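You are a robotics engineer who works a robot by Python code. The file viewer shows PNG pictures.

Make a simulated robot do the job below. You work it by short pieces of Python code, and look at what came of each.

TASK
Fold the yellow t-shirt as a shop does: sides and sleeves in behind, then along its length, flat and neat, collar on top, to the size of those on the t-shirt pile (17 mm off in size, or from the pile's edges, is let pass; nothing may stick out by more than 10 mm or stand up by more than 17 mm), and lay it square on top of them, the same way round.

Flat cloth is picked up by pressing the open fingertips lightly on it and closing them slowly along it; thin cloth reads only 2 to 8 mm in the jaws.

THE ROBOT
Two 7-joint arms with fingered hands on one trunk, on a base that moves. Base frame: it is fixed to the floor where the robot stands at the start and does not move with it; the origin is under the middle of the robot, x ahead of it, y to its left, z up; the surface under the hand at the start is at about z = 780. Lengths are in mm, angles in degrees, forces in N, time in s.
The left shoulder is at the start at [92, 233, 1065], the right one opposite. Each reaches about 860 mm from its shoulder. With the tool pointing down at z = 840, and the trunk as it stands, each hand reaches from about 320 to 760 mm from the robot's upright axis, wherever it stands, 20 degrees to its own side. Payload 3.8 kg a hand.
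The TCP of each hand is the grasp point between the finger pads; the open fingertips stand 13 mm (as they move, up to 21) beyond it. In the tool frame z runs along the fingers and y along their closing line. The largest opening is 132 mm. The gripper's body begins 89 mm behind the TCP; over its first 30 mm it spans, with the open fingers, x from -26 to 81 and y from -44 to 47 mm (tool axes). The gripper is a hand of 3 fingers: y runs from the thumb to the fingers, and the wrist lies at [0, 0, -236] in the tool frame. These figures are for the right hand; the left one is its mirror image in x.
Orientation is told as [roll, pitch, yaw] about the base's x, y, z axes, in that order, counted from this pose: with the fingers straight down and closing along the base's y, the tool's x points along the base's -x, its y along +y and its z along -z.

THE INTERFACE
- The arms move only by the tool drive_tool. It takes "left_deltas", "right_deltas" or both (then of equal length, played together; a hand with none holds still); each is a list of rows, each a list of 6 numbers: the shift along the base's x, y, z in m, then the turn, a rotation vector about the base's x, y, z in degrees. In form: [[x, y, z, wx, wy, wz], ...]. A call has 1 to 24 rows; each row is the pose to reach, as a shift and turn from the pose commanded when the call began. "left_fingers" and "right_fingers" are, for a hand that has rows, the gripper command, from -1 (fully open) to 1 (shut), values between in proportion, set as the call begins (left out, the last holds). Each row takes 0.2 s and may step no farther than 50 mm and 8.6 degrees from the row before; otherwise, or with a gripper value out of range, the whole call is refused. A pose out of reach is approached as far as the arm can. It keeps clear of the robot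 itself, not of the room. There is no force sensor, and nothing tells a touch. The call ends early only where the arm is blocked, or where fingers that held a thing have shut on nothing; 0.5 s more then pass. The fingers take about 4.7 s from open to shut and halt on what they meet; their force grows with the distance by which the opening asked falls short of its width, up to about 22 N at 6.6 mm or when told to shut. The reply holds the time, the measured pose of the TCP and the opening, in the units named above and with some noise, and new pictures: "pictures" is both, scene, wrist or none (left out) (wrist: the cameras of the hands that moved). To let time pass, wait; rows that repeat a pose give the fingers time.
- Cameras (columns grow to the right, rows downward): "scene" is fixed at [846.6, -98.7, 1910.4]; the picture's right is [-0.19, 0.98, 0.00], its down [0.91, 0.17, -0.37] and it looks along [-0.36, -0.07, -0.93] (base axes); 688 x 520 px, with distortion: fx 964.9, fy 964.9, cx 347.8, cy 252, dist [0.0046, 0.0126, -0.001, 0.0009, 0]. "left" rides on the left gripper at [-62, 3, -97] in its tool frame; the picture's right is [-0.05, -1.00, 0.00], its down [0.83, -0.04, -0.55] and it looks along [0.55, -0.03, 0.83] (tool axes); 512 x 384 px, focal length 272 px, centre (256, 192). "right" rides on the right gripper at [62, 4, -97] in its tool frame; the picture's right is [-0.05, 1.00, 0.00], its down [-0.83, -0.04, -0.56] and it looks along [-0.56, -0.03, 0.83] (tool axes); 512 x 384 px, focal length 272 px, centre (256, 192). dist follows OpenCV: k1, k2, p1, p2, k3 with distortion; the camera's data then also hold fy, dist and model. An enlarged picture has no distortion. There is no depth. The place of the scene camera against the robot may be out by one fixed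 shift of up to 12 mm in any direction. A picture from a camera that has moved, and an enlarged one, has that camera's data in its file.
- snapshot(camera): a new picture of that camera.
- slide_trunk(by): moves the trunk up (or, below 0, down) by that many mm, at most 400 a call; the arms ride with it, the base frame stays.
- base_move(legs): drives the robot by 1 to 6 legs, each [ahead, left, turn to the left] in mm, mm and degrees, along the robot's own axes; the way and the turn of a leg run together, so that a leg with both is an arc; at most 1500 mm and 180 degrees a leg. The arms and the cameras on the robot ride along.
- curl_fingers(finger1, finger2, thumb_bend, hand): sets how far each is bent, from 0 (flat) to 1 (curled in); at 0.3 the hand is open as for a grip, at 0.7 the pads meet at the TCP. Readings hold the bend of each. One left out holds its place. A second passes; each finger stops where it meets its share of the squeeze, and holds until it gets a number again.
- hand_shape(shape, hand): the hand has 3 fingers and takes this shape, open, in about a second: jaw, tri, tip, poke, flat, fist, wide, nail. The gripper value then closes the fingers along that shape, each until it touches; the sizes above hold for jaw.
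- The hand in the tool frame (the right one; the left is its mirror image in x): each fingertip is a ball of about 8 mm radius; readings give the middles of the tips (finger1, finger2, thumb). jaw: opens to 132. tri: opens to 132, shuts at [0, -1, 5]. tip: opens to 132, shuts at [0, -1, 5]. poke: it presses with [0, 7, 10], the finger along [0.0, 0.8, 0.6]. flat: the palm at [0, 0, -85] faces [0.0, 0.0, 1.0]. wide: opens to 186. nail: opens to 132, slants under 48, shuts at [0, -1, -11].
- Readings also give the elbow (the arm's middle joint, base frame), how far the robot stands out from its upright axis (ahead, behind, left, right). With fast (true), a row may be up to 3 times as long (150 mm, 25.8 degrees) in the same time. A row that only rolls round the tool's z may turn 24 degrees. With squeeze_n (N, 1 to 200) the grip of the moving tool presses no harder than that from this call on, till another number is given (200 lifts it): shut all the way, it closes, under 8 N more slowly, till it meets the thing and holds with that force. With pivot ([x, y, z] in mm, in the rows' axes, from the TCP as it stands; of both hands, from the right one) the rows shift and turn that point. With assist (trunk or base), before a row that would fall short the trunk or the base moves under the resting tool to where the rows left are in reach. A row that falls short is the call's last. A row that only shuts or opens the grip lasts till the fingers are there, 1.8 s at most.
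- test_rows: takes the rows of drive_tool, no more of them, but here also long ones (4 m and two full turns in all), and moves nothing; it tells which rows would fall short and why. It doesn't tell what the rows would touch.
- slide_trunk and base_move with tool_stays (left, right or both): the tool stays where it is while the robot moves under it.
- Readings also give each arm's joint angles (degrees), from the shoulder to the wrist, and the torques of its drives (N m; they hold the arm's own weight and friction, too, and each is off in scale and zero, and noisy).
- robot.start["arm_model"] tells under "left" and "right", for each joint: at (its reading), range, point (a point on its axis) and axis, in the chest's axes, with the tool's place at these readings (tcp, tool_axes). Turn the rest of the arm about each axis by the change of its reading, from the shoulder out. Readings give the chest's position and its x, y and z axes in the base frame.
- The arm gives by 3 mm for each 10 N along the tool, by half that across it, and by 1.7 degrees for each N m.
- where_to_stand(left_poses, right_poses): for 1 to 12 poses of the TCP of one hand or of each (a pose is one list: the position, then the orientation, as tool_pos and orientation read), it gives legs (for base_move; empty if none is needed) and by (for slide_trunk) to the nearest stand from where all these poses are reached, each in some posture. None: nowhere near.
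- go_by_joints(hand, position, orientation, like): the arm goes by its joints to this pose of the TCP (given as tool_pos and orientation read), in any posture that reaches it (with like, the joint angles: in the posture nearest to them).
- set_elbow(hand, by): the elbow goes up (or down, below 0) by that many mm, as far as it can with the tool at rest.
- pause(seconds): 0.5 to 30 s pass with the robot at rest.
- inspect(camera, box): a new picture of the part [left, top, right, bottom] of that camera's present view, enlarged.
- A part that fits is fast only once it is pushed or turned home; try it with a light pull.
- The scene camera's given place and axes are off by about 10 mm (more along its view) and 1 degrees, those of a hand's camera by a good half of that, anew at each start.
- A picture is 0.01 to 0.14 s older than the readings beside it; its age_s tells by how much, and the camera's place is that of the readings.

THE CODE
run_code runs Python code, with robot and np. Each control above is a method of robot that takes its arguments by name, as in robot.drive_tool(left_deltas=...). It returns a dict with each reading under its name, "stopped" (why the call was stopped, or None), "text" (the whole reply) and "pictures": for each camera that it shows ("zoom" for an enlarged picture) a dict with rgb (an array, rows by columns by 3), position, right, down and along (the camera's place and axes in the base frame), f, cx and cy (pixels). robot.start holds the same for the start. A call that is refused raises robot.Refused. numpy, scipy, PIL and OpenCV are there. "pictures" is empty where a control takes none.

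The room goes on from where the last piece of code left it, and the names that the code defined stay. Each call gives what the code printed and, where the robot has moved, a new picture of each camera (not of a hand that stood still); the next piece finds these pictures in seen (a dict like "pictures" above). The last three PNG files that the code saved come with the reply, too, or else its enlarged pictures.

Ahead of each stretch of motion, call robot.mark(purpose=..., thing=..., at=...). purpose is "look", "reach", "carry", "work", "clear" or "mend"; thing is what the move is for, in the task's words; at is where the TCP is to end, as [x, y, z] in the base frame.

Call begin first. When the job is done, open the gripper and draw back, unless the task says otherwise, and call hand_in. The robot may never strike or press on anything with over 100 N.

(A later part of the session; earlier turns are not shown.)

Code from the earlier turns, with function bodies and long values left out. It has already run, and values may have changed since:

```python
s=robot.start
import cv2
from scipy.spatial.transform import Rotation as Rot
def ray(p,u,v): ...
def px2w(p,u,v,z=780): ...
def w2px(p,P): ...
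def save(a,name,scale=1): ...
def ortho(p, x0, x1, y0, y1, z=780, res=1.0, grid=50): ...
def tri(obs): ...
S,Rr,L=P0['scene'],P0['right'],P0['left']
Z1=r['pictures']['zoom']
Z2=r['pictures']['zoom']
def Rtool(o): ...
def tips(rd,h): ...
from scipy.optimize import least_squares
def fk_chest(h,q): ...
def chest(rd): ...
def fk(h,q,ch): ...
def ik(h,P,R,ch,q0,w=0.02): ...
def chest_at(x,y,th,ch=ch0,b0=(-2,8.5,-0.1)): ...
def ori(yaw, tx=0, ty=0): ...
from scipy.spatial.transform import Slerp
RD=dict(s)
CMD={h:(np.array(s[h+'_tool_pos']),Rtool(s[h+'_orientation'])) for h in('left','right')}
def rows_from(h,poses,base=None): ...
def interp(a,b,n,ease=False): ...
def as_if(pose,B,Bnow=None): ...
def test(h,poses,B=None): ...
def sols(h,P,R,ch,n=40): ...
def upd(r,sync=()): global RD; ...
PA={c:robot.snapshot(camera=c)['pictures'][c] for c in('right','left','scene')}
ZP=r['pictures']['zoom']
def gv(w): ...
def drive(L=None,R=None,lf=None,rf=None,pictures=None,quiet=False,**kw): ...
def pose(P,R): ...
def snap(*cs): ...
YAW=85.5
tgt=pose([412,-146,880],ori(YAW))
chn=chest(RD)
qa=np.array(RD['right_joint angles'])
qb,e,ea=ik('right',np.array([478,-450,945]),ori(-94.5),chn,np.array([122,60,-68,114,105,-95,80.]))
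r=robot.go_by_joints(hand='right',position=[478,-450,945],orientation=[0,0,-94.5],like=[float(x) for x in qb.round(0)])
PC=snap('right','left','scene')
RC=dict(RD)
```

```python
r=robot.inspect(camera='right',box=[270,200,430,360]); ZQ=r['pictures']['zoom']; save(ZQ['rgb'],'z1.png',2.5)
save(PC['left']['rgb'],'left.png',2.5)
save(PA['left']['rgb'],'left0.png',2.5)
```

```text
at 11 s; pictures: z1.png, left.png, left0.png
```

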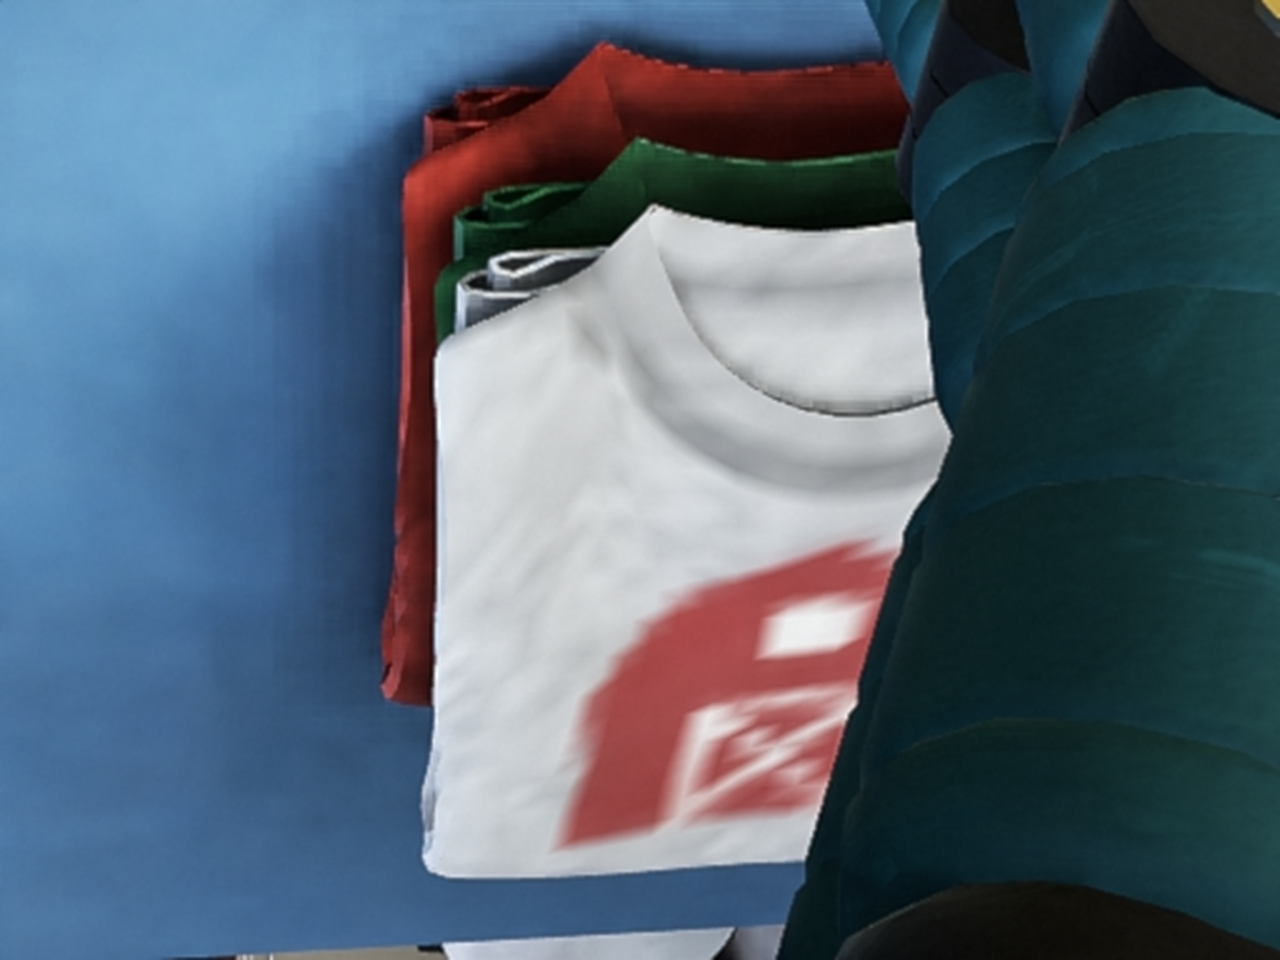

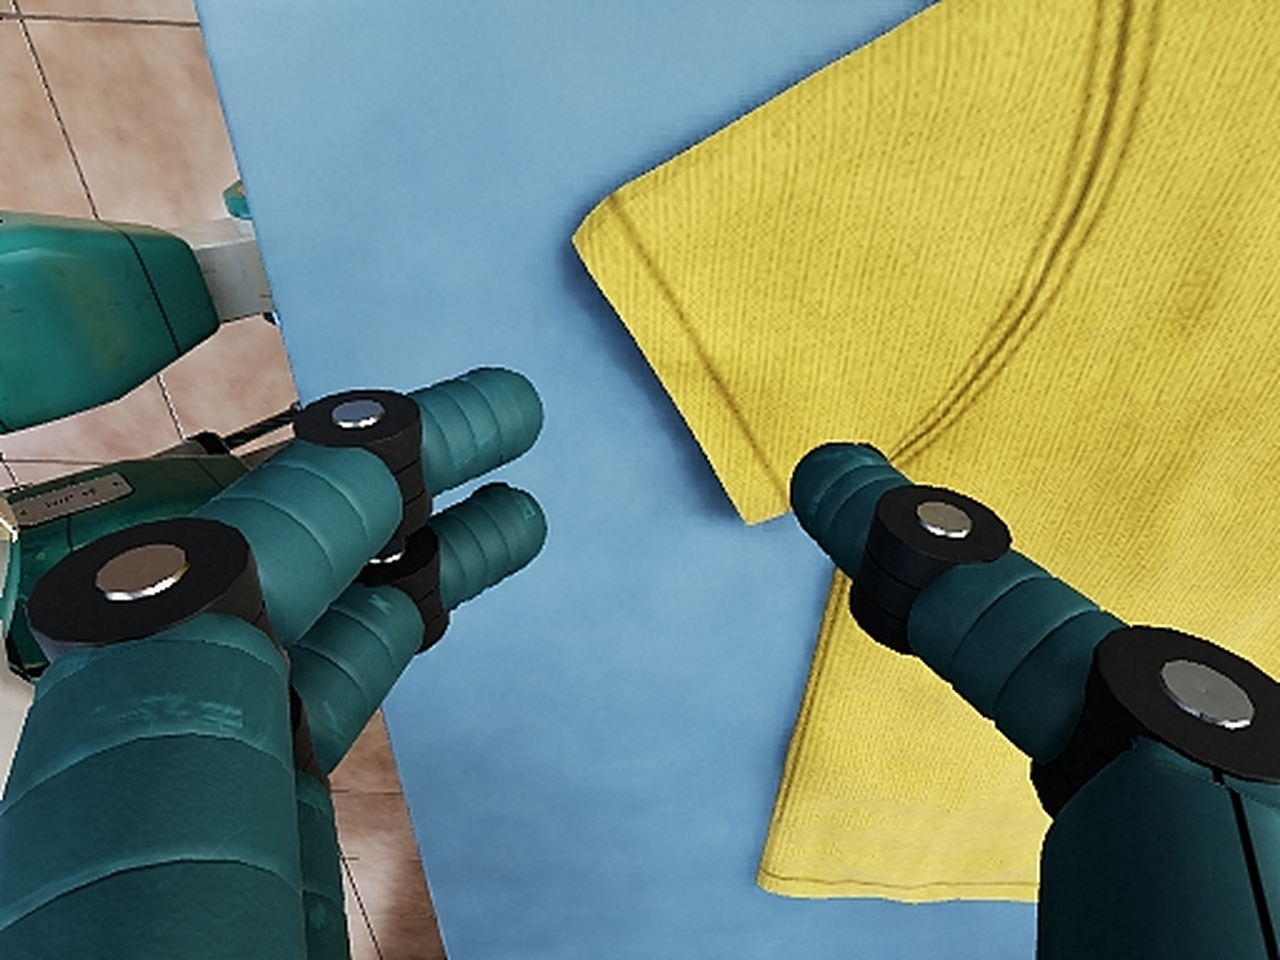

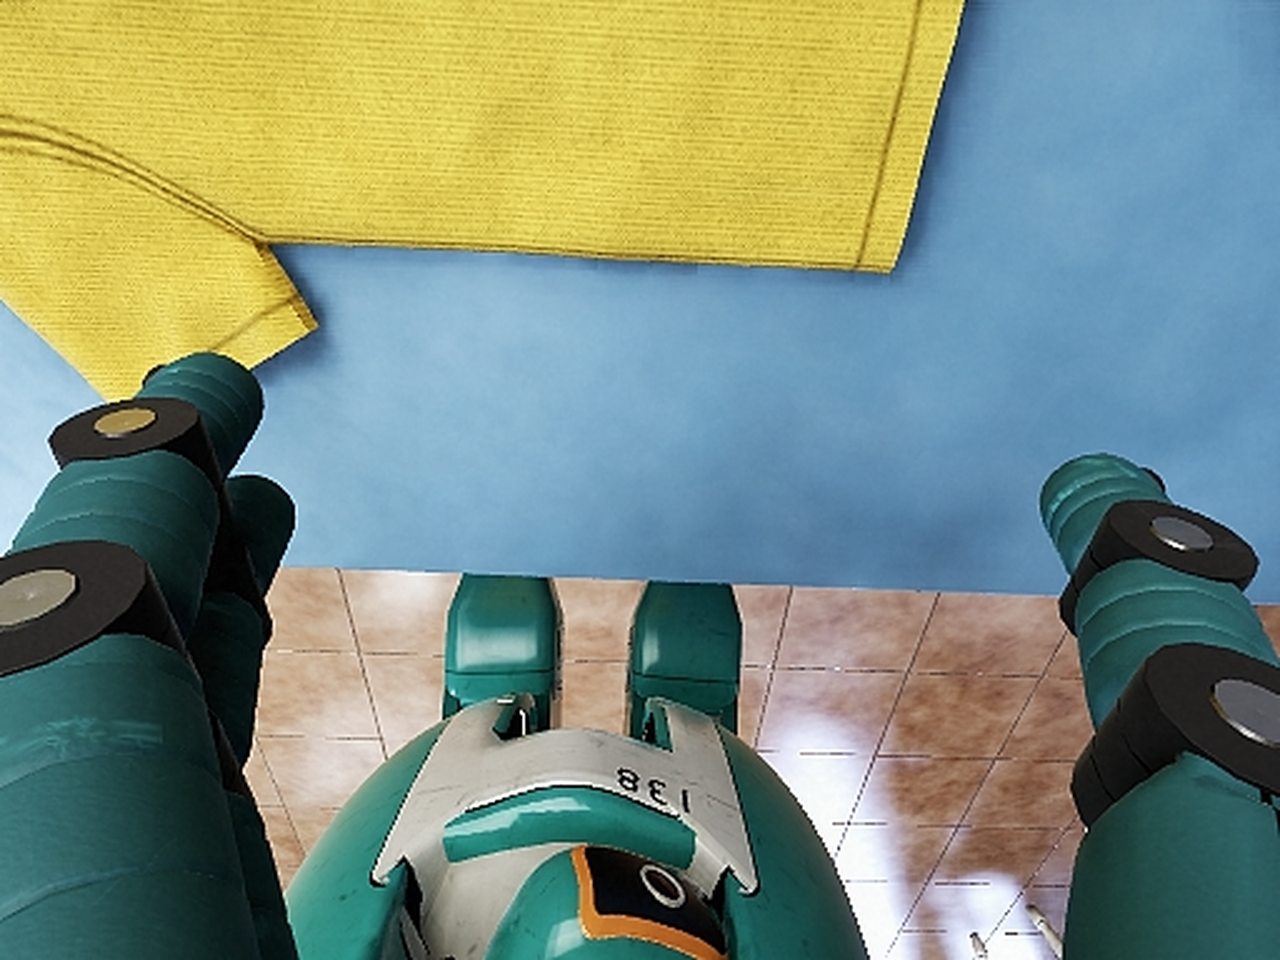

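```python
def corr(p,c,extra=None):
    # c: 3 shifts (camera axes, mm) + 3 turns (camera axes, deg)
    A=np.array([p['right'],p['down'],p['along']]).T
    U,_,Vt=np.linalg.svd(A); A=U@Vt
    pos=np.array(p['position'])+A@c[:3]; A2=A@Rot.from_rotvec(np.radians(c[3:6])).as_matrix()
    if extra is not None:
        pos=pos+extra[:3]; A2=Rot.from_rotvec(np.radians(extra[3:6])).as_matrix()@A2
    q=dict(p); q['position']=pos; q['right'],q['down'],q['along']=A2.T; return q
V={'S':(S,'scene',None),'Z1':(Z1,'scene',None),'Z2':(Z2,'scene',None),
   'R0':(Rr,'right',0),'R1':(PA['right'],'right',1),'ZP':(ZP,'right',1),'R2':(PC['right'],'right',2),'ZQ':(ZQ,'right',2),
   'L0':(L,'left',3),'L1':(PA['left'],'left',4),'L2':(PC['left'],'left',5)}
k=lambda u,v,sc=2.5:((u+0.5)/sc-0.5,(v+0.5)/sc-0.5)
OBS={
 'hemN':[('S',k(256,487,2)),('R0',k(347,512)),('R1',k(996,420)),('R2',k(581,303)),('L1',k(893,273)),('L2',k(756,884))],
 'hemF':[('S',k(50,1014,2)),('R0',k(431,843)),('R1',k(900,798))],
 'pitN':[('S',k(658,591,2)),('R0',k(824,514)),('L0',k(1139,149)),('L1',k(266,243))],
 'slvL':[('S',k(648,528,2)),('R0',k(808,463)),('L0',k(1134,253)),('L1',k(319,325)),('L2',k(748,525))],
 'slvT':[('S',k(814,484,2)),('L0',k(873,353)),('L2',k(571,238))],
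 'tcor':[('S',k(1257,469,2)),('L0',k(298,446))],
 'wcn':[('ZP',k(1221,376)),('ZQ',k(655,204))],
 'gcn':[('ZP',k(1192,305)),('ZQ',k(640,138))],
 'rcn':[('ZP',k(1213,228)),('ZQ',k(603,42)),('S',(3.8,307.5))],
 'whn':[('ZP',k(1121,243)),('ZQ',k(458,282))],
 'rhn':[('ZP',k(1127,98)),('ZQ',k(425,115))],
 'ptip':[('ZP',k(780,597)),('ZQ',k(868,540)),('R0',(13.5,320.5))],
 'pwin':[('ZP',k(620,588)),('ZQ',k(812,628))],
 'pcor':[('ZP',k(190,468)),('ZQ',k(558,848))],
}
# points on the table's edges
EDG={'near':[('S',k(0,156,2)),('S',k(500,281,2)),('S',k(1257,469,2)),('L0',k(298,446)),('L0',k(1020,523)),('L1',k(280,567)),('L1',k(1050,596)),('L2',k(196,0)),('L2',k(448,955)),('R2',k(0,45)),('R2',k(424,912)),('R0',k(0,136)),('R0',k(1270,158)),('R1',k(0,57)),('R1',k(700,12))],
     'far':[('R0',k(360,941)),('R0',k(915,938)),('R1',k(345,928)),('R1',k(920,906))],
     'left':[('S',k(1257,469,2)),('S',k(1160,1035,2)),('L0',k(298,446)),('L0',k(217,0))],
     'rightE':[('R2',k(424,912)),('R2',k(930,886)),('R1',k(0,402)),('R1',k(100,565))]}
FT=[('Z1',(572,353),tips(s,'left')[0]),('Z1',(110,238),tips(s,'left')[2]),('Z2',(551,401),tips(s,'right')[1]),('Z2',(115,294),tips(s,'right')[2]),
    ('L2',k(497,410),tips(RC,'left')[0]),('L2',k(507,522),tips(RC,'left')[1]),('L2',k(836,486),tips(RC,'left')[2]),
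    ('L0',k(210,403),tips(s,'left')[0]),('L0',k(1092,503),tips(s,'left')[2]),
    ('R0',k(228,470),tips(s,'right')[2]),('R0',k(1040,370),tips(s,'right')[0])]
names=list(OBS)
X0=np.array([tri([(V[v][0],*uv) for v,uv in OBS[n]])[0] for n in names])
def unpack(x):
    C={'scene':x[0:6],'right':x[6:12],'left':x[12:18]}; E=x[18:54].reshape(6,6); T=x[54:60]; X=x[60:].reshape(-1,3)
    cams={v:corr(p,C[c],None if e is None else E[e]) for v,(p,c,e) in V.items()}
    return C,E,T,X,cams
def res(x,show=False):
    C,E,T,X,cams=unpack(x); o=[]
    for n,P in zip(names,X):
        for v,uv in OBS[n]:
            sg=2.5 if v in('ZP','ZQ') else 0.8
            if n=='ptip': sg*=2
            d=(w2px(cams[v],P)[0][0]-uv); o+=list(d/sg)
            if show: print(n,v,d.round(1),end='; ')
    zt,th=T[0],np.radians(T[1]); ex=np.array([np.cos(th),np.sin(th)]); ey=np.array([-np.sin(th),np.cos(th)])
    for e,l in EDG.items():
        for v,uv in l:
            P=px2w(cams[v],*uv,zt)[:2]; dist=np.linalg.norm(np.r_[P,zt]-cams[v]['position'])
            d={'near':P@ex-T[2],'far':P@ex-T[3],'left':P@ey-T[4],'rightE':P@ey-T[5]}[e]
            sg=(1.2 if V[v][1]=='scene' else dist**2/300/272*0.9); o.append(d/sg)
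            if show: print(e,v,round(d,1),end='; ')
    for v,uv,P in FT:
        if V[v][2] is None: d=w2px(cams[v],P)[0][0]-uv; o+=list(d/10)
        else: d=w2px(corr(V[v][0],C[V[v][1]]),P)[0][0]-uv; o+=list(d/2.5)
        if show: print('ft',v,d.round(1),end='; ')
    o+=list(C['scene']/[12,12,15,1,1,1])+list(C['right']/[5,5,6,.6,.6,.6])+list(C['left']/[5,5,6,.6,.6,.6])+list((E/[2,2,2,.25,.25,.25]).ravel())
    o+=[(X[names.index(n)][2]-zt-3)/2 for n in('hemN','hemF','pitN','slvL','slvT')]+[(X[names.index('tcor')][2]-zt)/0.3,(zt-780)/6]
    return np.array(o)
x0=np.r_[np.zeros(54),780,-4.3,300,990,170,-1030,X0.ravel()]
so=least_squares(res,x0,loss='soft_l1',f_scale=1.5,max_nfev=30)
C,E,T,X,cams=unpack(so.x); res(so.x,True); print()
print({a:b.round(2) for a,b in C.items()}); print(E.round(1)); print(T.round(1))
for n,P in zip(names,X): print(n,P.round(1))
```

```text
hemN S [-0.2 -0.3]; hemN R0 [-0.7 -0.2]; hemN R1 [0.4 0.4]; hemN R2 [-0.1 -0.2]; hemN L1 [-0.1 -0.2]; hemN L2 [ 0.1 -0.3]; hemF S [ 0.  -0.3]; hemF R0 [1.5 0.3]; hemF R1 [-1.1  0.4]; pitN S [-0.4 -0.4]; pitN R0 [0.4 0.1]; pitN L0 [-0.2  0.3]; pitN L1 [ 0.1 -0.7]; slvL S [0.  0.9]; slvL R0 [-0.1 -0.1]; slvL L0 [ 0.2 -0.9]; slvL L1 [0.3 1.4]; slvL L2 [-0.3 -0.3]; slvT S [-0.4  0. ]; slvT L0 [-0.  0.]; slvT L2 [0.3 0.2]; tcor S [ 0.1 -0.1]; tcor L0 [ 0.1 -0. ]; wcn ZP [ 0.2 -1.3]; wcn ZQ [0.9 0.7]; gcn ZP [-0.1 -0.4]; gcn ZQ [0.3 0.1]; rcn ZP [ 1.5 -1.3]; rcn ZQ [-1.   2.6]; rcn S [-0.1  0.6]; whn ZP [-0.1 -0.3]; whn ZQ [0.2 0. ]; rhn ZP [-0.  -0.4]; rhn ZQ [0.3 0.1]; ptip ZP [0.9 2.9]; ptip ZQ [1.7 0.1]; ptip R0 [-0.5 -2. ]; pwin ZP [-0.3 -0.4]; pwin ZQ [ 0.2 -0.1]; pcor ZP [-0.5  0.9]; pcor ZQ [-0.8 -1.5]; near S -0.4; near S -0.0; near S 0.3; near L0 0.1; near L0 1.1; near L1 -0.7; near L1 0.8; near L2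 0.1; near L2 1.2; near R2 -0.3; near R2 0.1; near R0 -0.5; near R0 -1.2; near R1 -1.3; near R1 0.6; far R0 -4.0; far R0 1.6; far R1 -2.7; far R1 1.4; left S -1.1; left S 2.0; left L0 -0.9; left L0 0.2; rightE R2 -2.5; rightE R2 0.8; rightE R1 1.5; rightE R1 -1.9; ft Z1 [-4.2 -0.8]; ft Z1 [ 4.2 -3.4]; ft Z2 [-3.1  0.3]; ft Z2 [-4.  -4.9]; ft L2 [-0.2 -0.8]; ft L2 [-1.6  0.4]; ft L2 [0.7 1.7]; ft L0 [ 0.5 -1.8]; ft L0 [0.8 0.2]; ft R0 [-0.6  0.5]; ft R0 [-0.6 -1.6]; 
{'scene': array([-18.03,   3.69,  -9.54,  -0.07,   0.09,  -0.56]), 'right': array([ 0.62,  0.85, -9.27, -0.18,  0.69,  0.32]), 'left': array([-4.22, -4.43,  3.04,  0.21, -0.22,  0.11])}
[[ 0.1  0.8  0.2  0.1 -0.1  0.2]
 [ 0.3 -0.8  1.  -0.2 -0.1 -0.1]
 [ 1.3 -1.3 -0.1  0.  -0.2 -0.1]
 [-0.5  1.2  0.2  0.1  0.1 -0. ]
 [-0.6 -1.4 -0.7 -0.2  0.   0.1]
 [-1.3  0.2 -1.3  0.2  0.2 -0. ]]
[ 777.8   -4.   307.5 1011.   172.5 -942.9]
hemN [ 458.1 -474.5  779.9]
hemF [ 795.9 -499.2  780.1]
pitN [ 476.2 -210.   780.8]
slvL [ 439.2 -223.5  784.3]
slvT [ 386.9 -127.2  781.4]
tcor [318.9 149.5 777.8]
wcn [ 573.4 -603.   827.3]
gcn [ 577.1 -605.7  805.6]
rcn [ 574.2 -597.3  786.9]
whn [ 537.6 -620.5  824.5]
rhn [ 539.7 -614.1  782. ]
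ptip [ 622.3 -697.9  835.7]
pwin [ 614.9 -731.5  833.2]
pcor [ 559.2 -804.9  838.5]
at 11 s; pictures: none, as the robot has not moved
```

```python
CAL={a:b.copy() for a,b in C.items()}
def cal(p,name): return corr(p,CAL[name])
ZT=777.8
a=ortho(cams['ZP'],500,740,-860,-580,z=832,res=0.45,grid=20); b=ortho(cams['ZQ'],500,740,-860,-580,z=832,res=0.45,grid=20)
save(np.hstack([a,b]),'z1.png')
save(ortho(cams['S'],340,840,-540,20,z=781,res=0.5,grid=50),'o_scene.png')
save(ortho(cams['R0'],340,940,-540,20,z=781,res=0.6,grid=50),'o_right.png')
for n,(u,v),z in(('white far fold',(300,857),833),('white far mid',(680,846),833),('white far sh',(1080,812),828),('white near mid',(600,290),822),('cf',(1203,679),827),('red cf',(1188,522),787)):
    print(n,px2w(cams['ZP'],*k(u,v),z).round(1))
for n,(u,v) in(('tipN',(457,427)),('tipF',(436,517)),('shoulder',(440.5,346))): print(n,px2w(cams['S'],u,v,781).round(1))
for n,(u,v) in(('pitF',(757,843)),('slvLF',(736,867)),('slvTF',(832,898))): print(n,px2w(cams['R0'],*k(u,v),781).round(1))
```

```text
white far fold [ 706.7 -827.8  833. ]
white far mid [ 715.7 -737.1  833. ]
white far sh [ 724.4 -641.3  828. ]
white near mid [ 538.7 -720.9  822. ]
cf [ 675.9 -610.   827. ]
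red cf [ 673.8 -607.2  787. ]
tipN [607.9 -27.3 781. ]
tipF [714.8 -34.9 781. ]
shoulder [513.8 -62.4 781. ]
pitF [ 815.1 -233.2  781. ]
slvLF [ 852.4 -249.7  781. ]
slvTF [ 914.6 -160.5  781. ]
at 11 s; pictures: z1.png, o_scene.png, o_right.png
```

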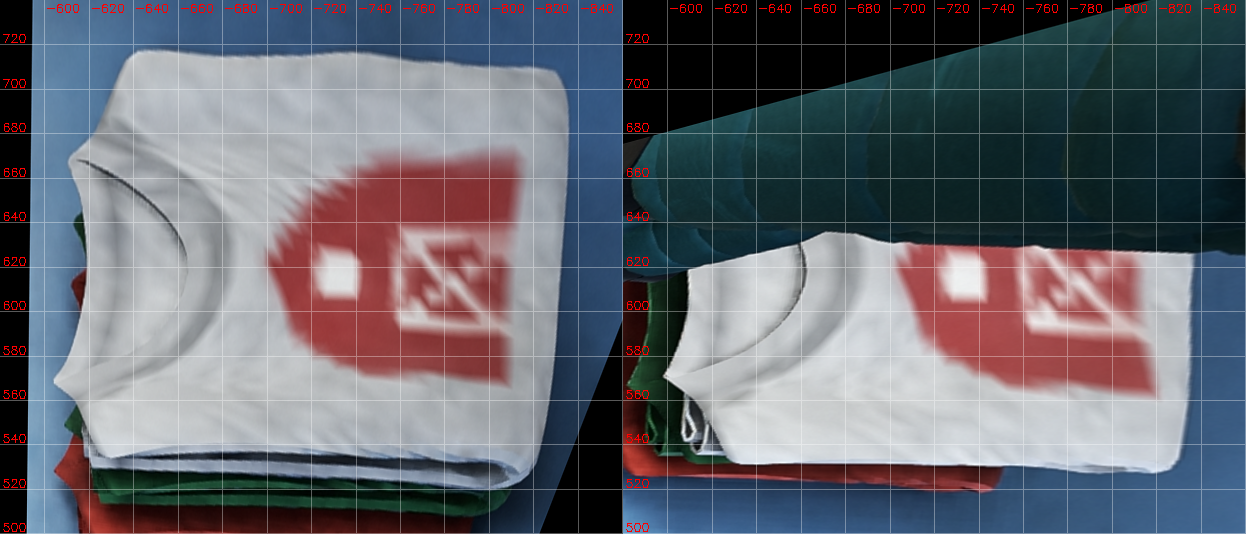

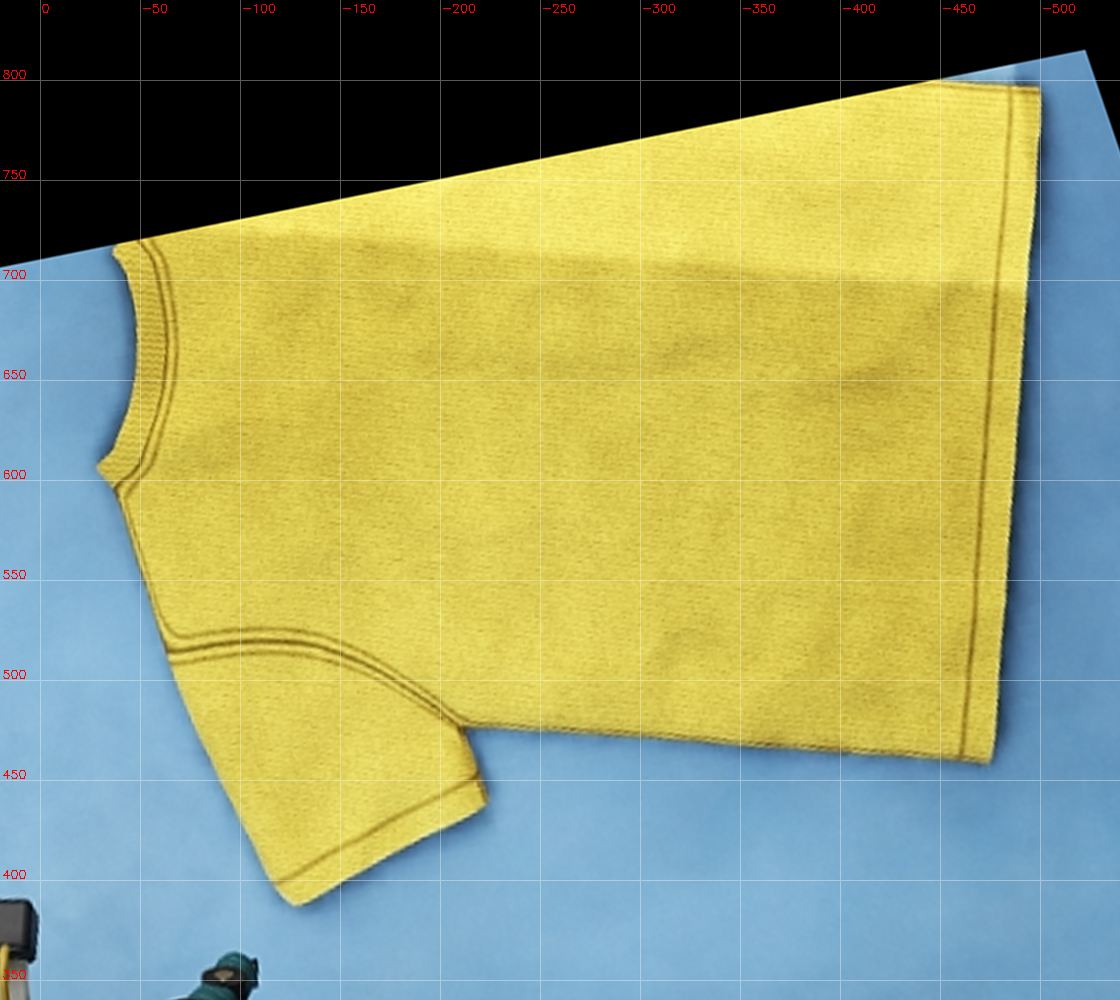

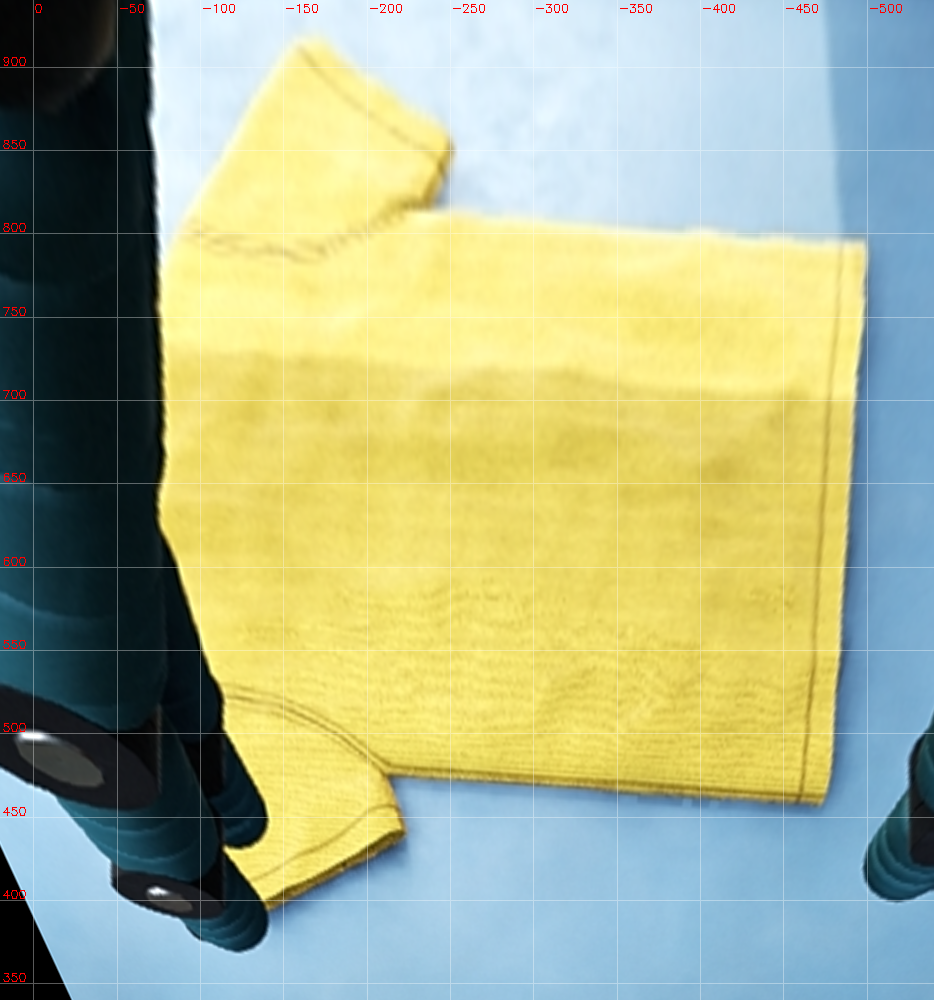

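```python
TH=np.radians(-4.3); O=np.array([661.3,-31.1]); ET=np.array([np.cos(TH),np.sin(TH)]); ES=np.array([np.sin(TH),-np.cos(TH)])
def ST(t,s_,z): return np.r_[O+t*ET+s_*ES,z]
def toST(P): d=np.array(P)[...,:2]-O; return np.stack([d@ET,d@ES],-1)
def oriS(yaw,tt=0,ts=0):
    # yaw relative to the shirt; fingers lean toward +t by tt, toward +s by ts
    ax=-tt*np.r_[-ES,0]+ts*np.r_[-ET,0]
    return Rot.from_rotvec(np.radians(ax)).as_matrix()@Rtool([0,0,yaw-4.3])
print(oriS(90,10,0)[:,2],oriS(90,0,10)[:,2],toST([429.5,-135]))
gl=pose(ST(-223,121,799),oriS(90,-1.5)); gr=pose(ST(-139,425,799),oriS(-90,1.2))
print(gl[0],gr[0]); 
robot.mark(purpose='reach',thing='yellow t-shirt, near sleeve and hem corner',at=gl[0].round().tolist())
r=drive(L=interp(CMD['left'],gl,18,ease=True),R=interp(CMD['right'],gr,18,ease=True),rf=gv(36))
```

```text
[ 0.17315938 -0.01301992 -0.98480775] [-0.01301992 -0.17315938 -0.98480775] [-223.35722423  120.98760425]
[ 429.85528928 -135.03914507  799.        ] [ 490.82530754 -444.48163872  799.        ]
left t 15.2 pos [429.8, -134.4, 799.4] err [-0.1  0.6  0.4] ori [1.2, -0.1, 85.7] w 41.3 tips [[-12.0, 28.2, 5.4], [11.6, 28.7, 5.7], [0.0, -29.7, 3.6]] 
   q [111.0, 82.3, -85.7, 136.7, -89.2, 76.2, 79.1] tau [5.74, 5.28, 4.26, 1.83, -0.01, 0.03, -0.03]
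right t 15.2 pos [490.4, -444.6, 799.3] err [-0.4 -0.1  0.3] ori [1.1, -0.2, -94.2] w 35.6 tips [[12.1, 26.5, 4.9], [-11.9, 25.8, 5.2], [-0.1, -25.9, 3.7]] 
   q [111.1, 58.1, -79.5, 115.2, 89.1, -82.7, 82.0] tau [16.61, 5.78, 5.56, -0.38, -0.02, -0.1, 0.06]
at 15 s; pictures: scene, right, left
```

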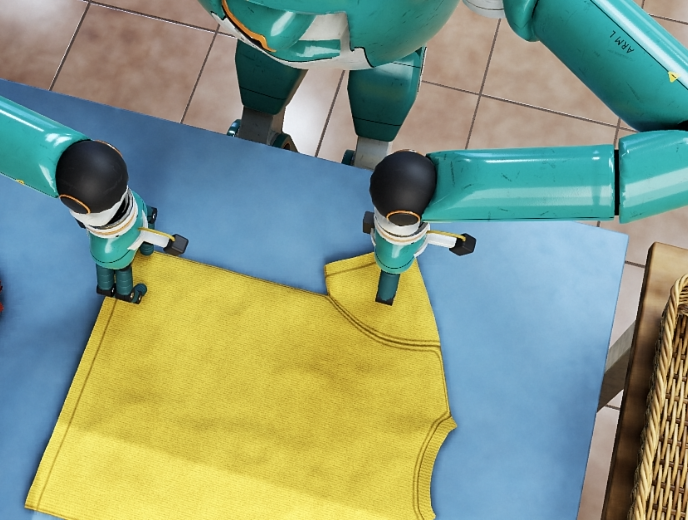

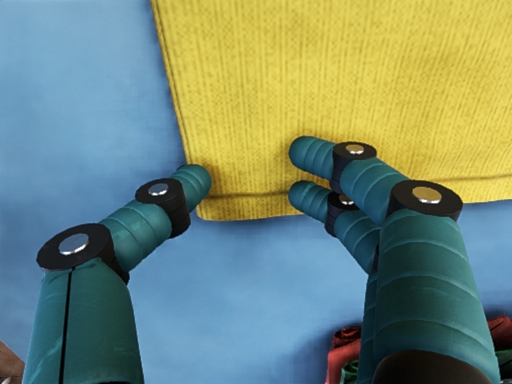

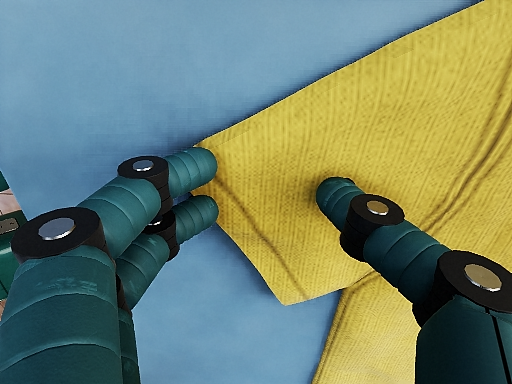

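```python
PD=dict(seen)
print(px2w(cal(PD['right'],'right'),197,218,780),px2w(cal(PD['left'],'left'),282.5,305,784))
print(tri([(cal(PD['right'],'right'),197,218),(cams['R2'],*k(581,303))]))
print(tri([(cal(PD['left'],'left'),282.5,305),(cams['L2'],*k(748,525))]))
def up(p,dz): return (p[0]+np.array([0,0,dz]),p[1])
def shift(p,d): return (p[0]+np.array(d,float),p[1])
def jac_force(h,tau0,tau1):
    q=np.array(RD[h+'_joint angles']); ch=chest(RD); J=np.zeros((3,7))
    p0=fk(h,q,ch)[0]
    for i in range(7):
        dq=q.copy(); dq[i]+=0.01; J[:,i]=(fk(h,dq,ch)[0]-p0)/1000/np.radians(0.01)
    d=np.array(tau1)-np.array(tau0)
    return (-np.linalg.lstsq(J.T,d,rcond=None)[0]).round(1)
T0={h:RD[h+'_joint torques'] for h in CMD}
r=drive(L=interp(CMD['left'],up(gl,-6),3),R=interp(CMD['right'],up(gr,-6),3))
for h in CMD: print(h,jac_force(h,T0[h],RD[h+'_joint torques']),RD[h+'_bend'])
```

```text
[ 455.28789785 -473.89802792  780.        ] [ 440.0127732  -230.90205234  784.        ]
(array([ 457.1, -473.5,  781.5]), [array([2.5, 0.7]), array([-1.4, -0.5])])
(array([ 438.6, -217.3,  793.1]), [array([-0.8, -0.2]), array([0.6, 0.1])])
left t 16.2 pos [430.0, -135.2, 796.4] err [ 0.1 -0.2  3.4] ori [1.1, 0.1, 85.8] w 41.6 tips [[-12.0, 28.2, 5.4], [11.6, 28.7, 5.7], [0.0, -29.7, 3.6]] 
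   q [110.5, 82.0, -85.8, 136.5, -89.8, 75.9, 79.2] tau [4.35, 4.23, 2.97, 2.75, 0.26, -0.21, -0.02]
right t 16.2 pos [490.8, -444.6, 794.4] err [-0.  -0.1  1.4] ori [1.2, -0.2, -94.3] w 35.9 tips [[12.1, 26.5, 4.9], [-11.9, 25.8, 5.2], [-0.1, -25.9, 3.7]] 
   q [110.6, 57.8, -79.8, 115.0, 88.5, -82.3, 82.0] tau [15.68, 5.66, 5.66, -0.5, 0.12, -0.04, -0.01]
left [2.  1.5 4.3] [0.57, 0.57, 0.58]
right [-0.2 -0.4  1.6] [0.59, 0.59, 0.59]
at 16 s; pictures: scene, right
```

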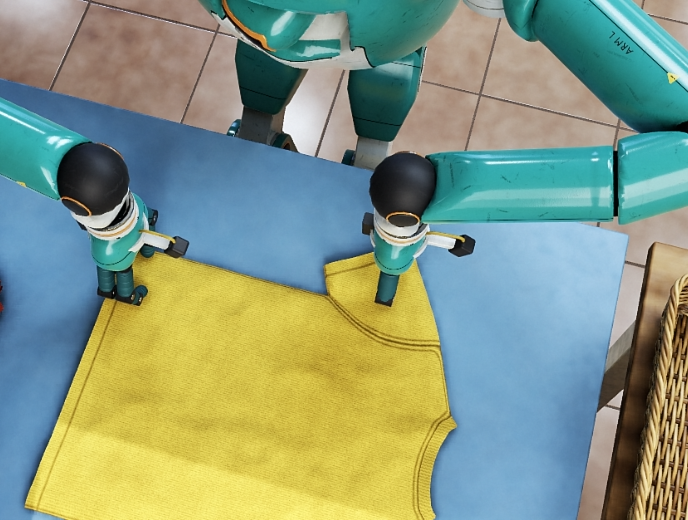

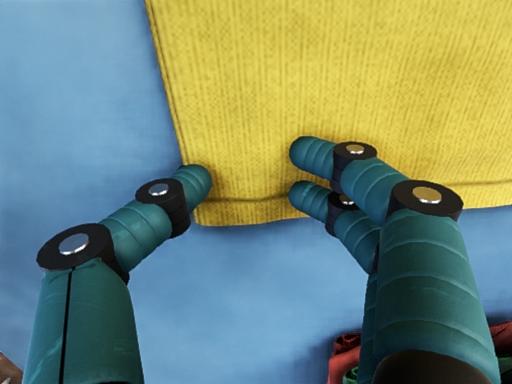

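```python
robot.mark(purpose='work',thing='yellow t-shirt, pinch near sleeve',at=ST(-205,121,795).round().tolist())
a=CMD['left']; b=pose(ST(-206,121,794),a[1])
r=drive(L=interp(a,b,7)+[b,b],lf=1)
Zl=snap('left')['left']; save(Zl['rgb'],'left.png',2.5)
```

```text
left t 18.5 pos [447.1, -136.8, 797.1] err [ 0.3 -0.5  3.1] ori [1.4, 0.1, 85.7] w 0.0 tips [[-11.9, 5.4, 5.6], [11.9, 6.3, 5.5], [0.3, -10.6, 5.2]] 
   q [110.5, 80.9, -85.3, 132.7, -88.6, 76.3, 76.3] tau [4.45, 5.39, 2.82, 2.51, 0.12, 0.13, -0.01]
at 18 s; pictures: scene, left, left.png
```

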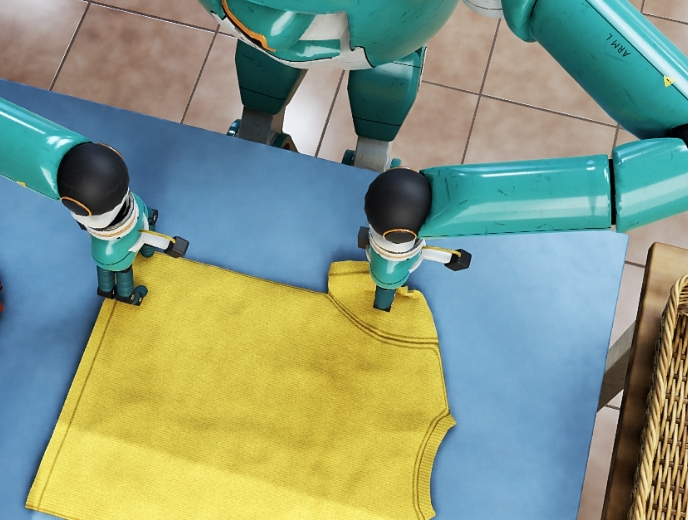

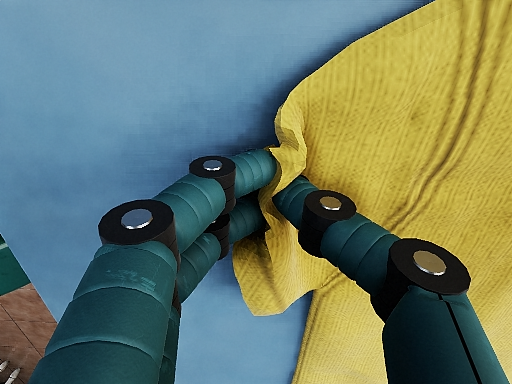

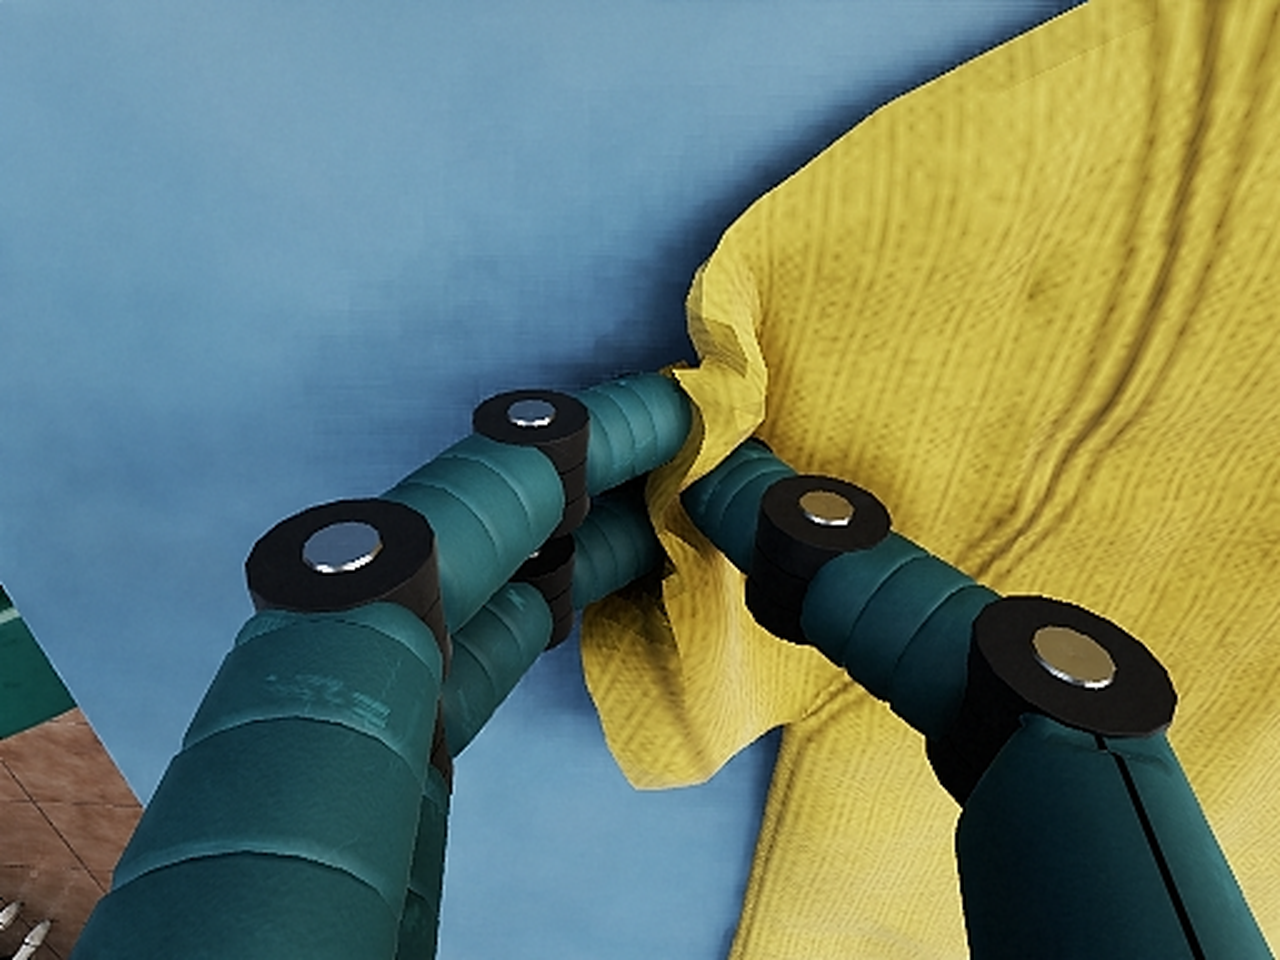

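```python
robot.mark(purpose='work',thing='yellow t-shirt, pinch side seam at the hem',at=ST(-123,425,793).round().tolist())
a=CMD['right']; b=pose(ST(-123,425,792.3),a[1])
r=drive(R=interp(a,b,5)+[b,b],rf=1)
Zr=snap('right')['right']; save(Zr['rgb'],'right.png',2.5)
```

```text
right t 20.4 pos [506.4, -445.8, 794.9] err [-0.4 -0.1  2.6] ori [1.1, -0.1, -94.3] w 0.0 tips [[12.1, 7.6, 5.4], [-11.7, 7.5, 5.9], [0.7, -8.8, 6.1]] 
   q [110.6, 57.1, -79.5, 111.5, 88.9, -82.5, 79.2] tau [15.67, 6.33, 4.66, -0.62, 0.08, -0.27, 0.0]
at 20 s; pictures: scene, right, right.png
```

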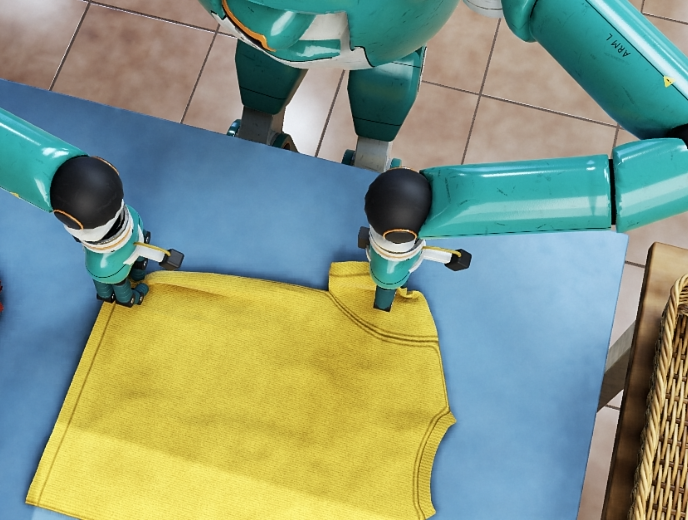

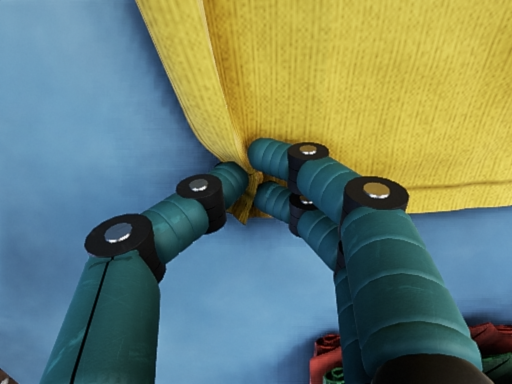

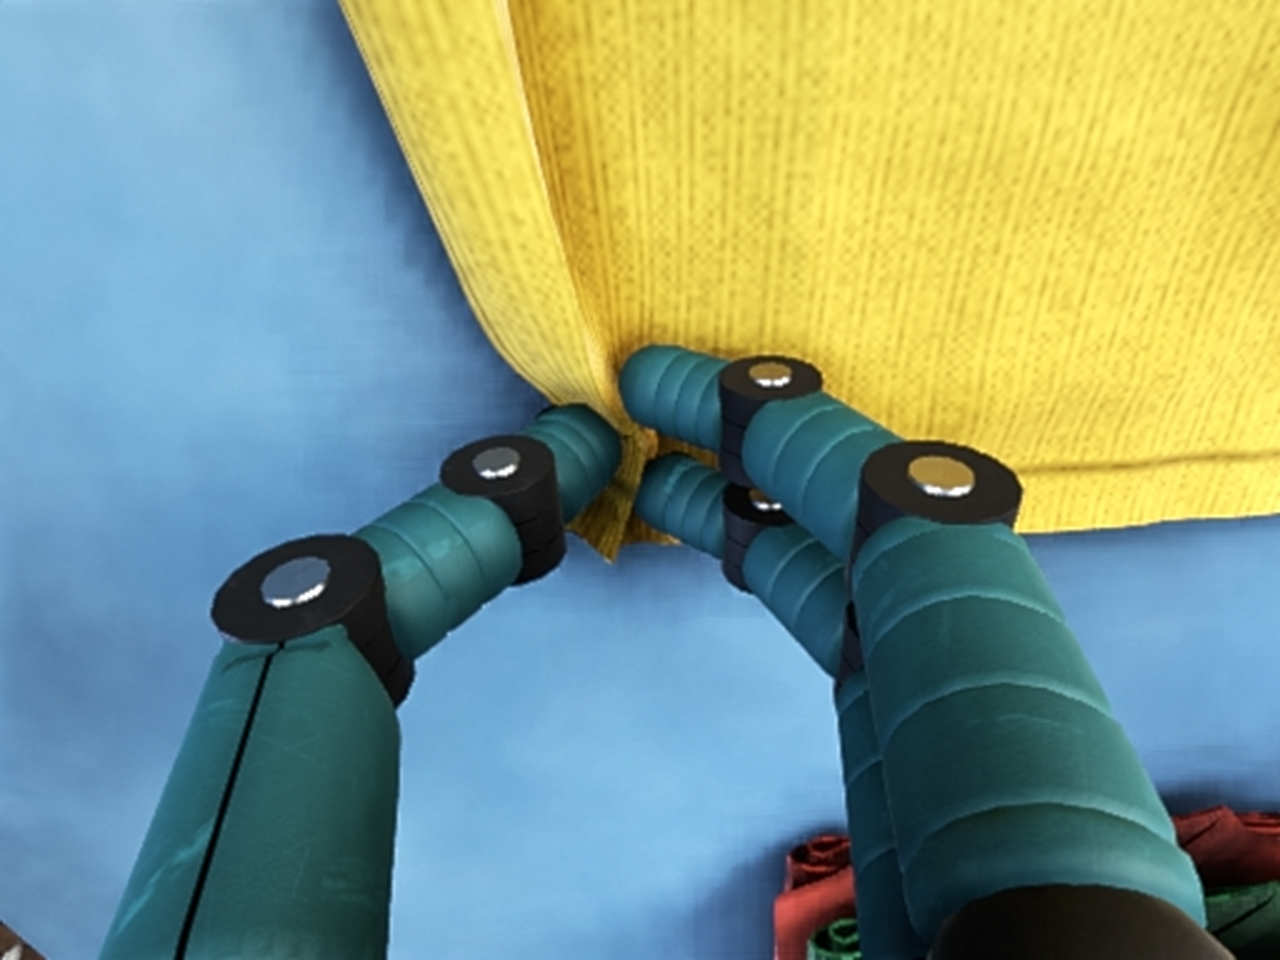

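```python
Sc=cal(seen['scene'],'scene')
def yellow_mask(rgb):
    h=cv2.cvtColor(rgb,cv2.COLOR_RGB2HSV); return (h[...,0]>18)&(h[...,0]<36)&(h[...,1]>90)&(h[...,2]>50)
print(toST(px2w(Sc,456,423.5,781)),toST(px2w(Sc,436,514,781)),toST(px2w(Sc,26,501.5,781)), toST(px2w(cal(S,'scene'),25,507,781)))
def arc(t0,t1,s0,s1,z0,z1,H,phis,R0_,R1_):
    sl=Slerp([0,1],Rot.from_matrix([R0_,R1_])); out=[]
    for ph in phis:
        u=(1-np.cos(np.radians(ph)))/2; sn=np.sin(np.radians(ph))
        out.append(pose(ST(t0+(t1-t0)*u,s0+(s1-s0)*u,z0+(z1-z0)*u+H*(0.55*sn+0.45*(1-abs(1-2*u)))),sl(ph/180).as_matrix()))
    return out
AL=lambda ph: arc(-206,6,121,121,797,806,92,ph,CMD0['left'][1],oriS(90,-8))
AR=lambda ph: arc(-123,-73,425,425,795,803,22,ph,CMD0['right'][1],oriS(-90,-8))
CMD0=dict(CMD)
robot.mark(purpose='work',thing='yellow t-shirt, fold near side in',at=ST(6,121,806).round().tolist())
ph=np.linspace(0,90,11)[1:]
r=drive(L=AL(ph),R=AR(ph))
```

```text
[-57.23800166   2.30595391] [50.38296519  0.52541805] [163.82160138 457.12663192] [169.84147135 455.84785883]
left t 23.1 pos [552.3, -144.2, 893.7] err [-0.2  0.1  0.2] ori [4.5, 0.0, 85.7] w 0.0 tips [[-11.7, 3.2, 4.7], [11.7, 3.5, 5.7], [0.0, -10.4, 4.1]] 
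   q [120.1, 73.4, -80.3, 104.8, -73.6, 90.5, 58.0] tau [8.44, 5.79, 5.28, 1.12, -0.06, -0.02, 0.02]
right t 23.1 pos [531.5, -447.8, 821.6] err [-0.2 -0.2  0.6] ori [-3.4, 0.2, -94.4] w 0.0 tips [[11.5, 3.5, 5.9], [-11.8, 3.9, 4.7], [-0.2, -8.2, 4.6]] 
   q [112.4, 55.4, -77.1, 101.6, 96.1, -86.7, 71.1] tau [18.89, 6.98, 5.98, -1.19, 0.1, -0.27, -0.04]
at 23 s; pictures: scene, right, left
```

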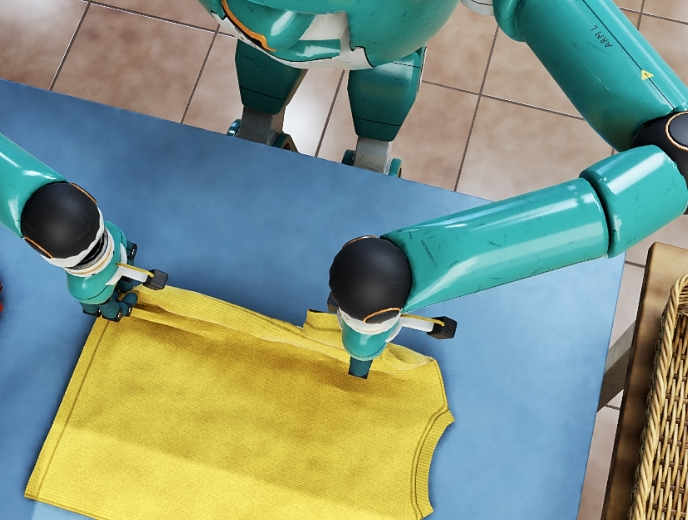

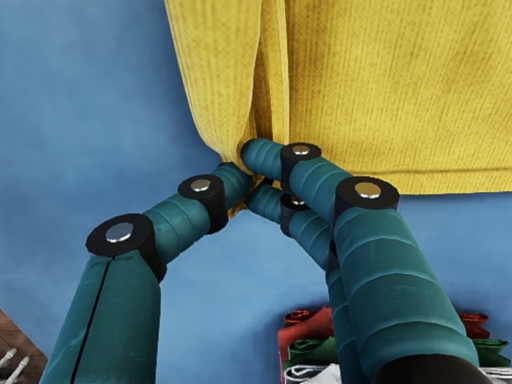

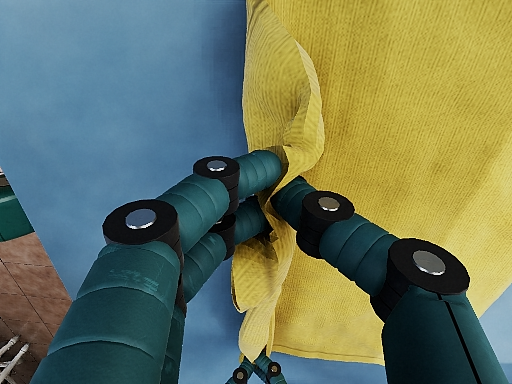

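```python
r=robot.inspect(camera='scene',box=[60,230,480,520]); save(r['pictures']['zoom']['rgb'],'z1.png',1.8)
save(seen['right']['rgb'],'right.png',2.5); save(seen['left']['rgb'],'left.png',2.5)
```

```text
at 23 s; pictures: z1.png, right.png, left.png
```

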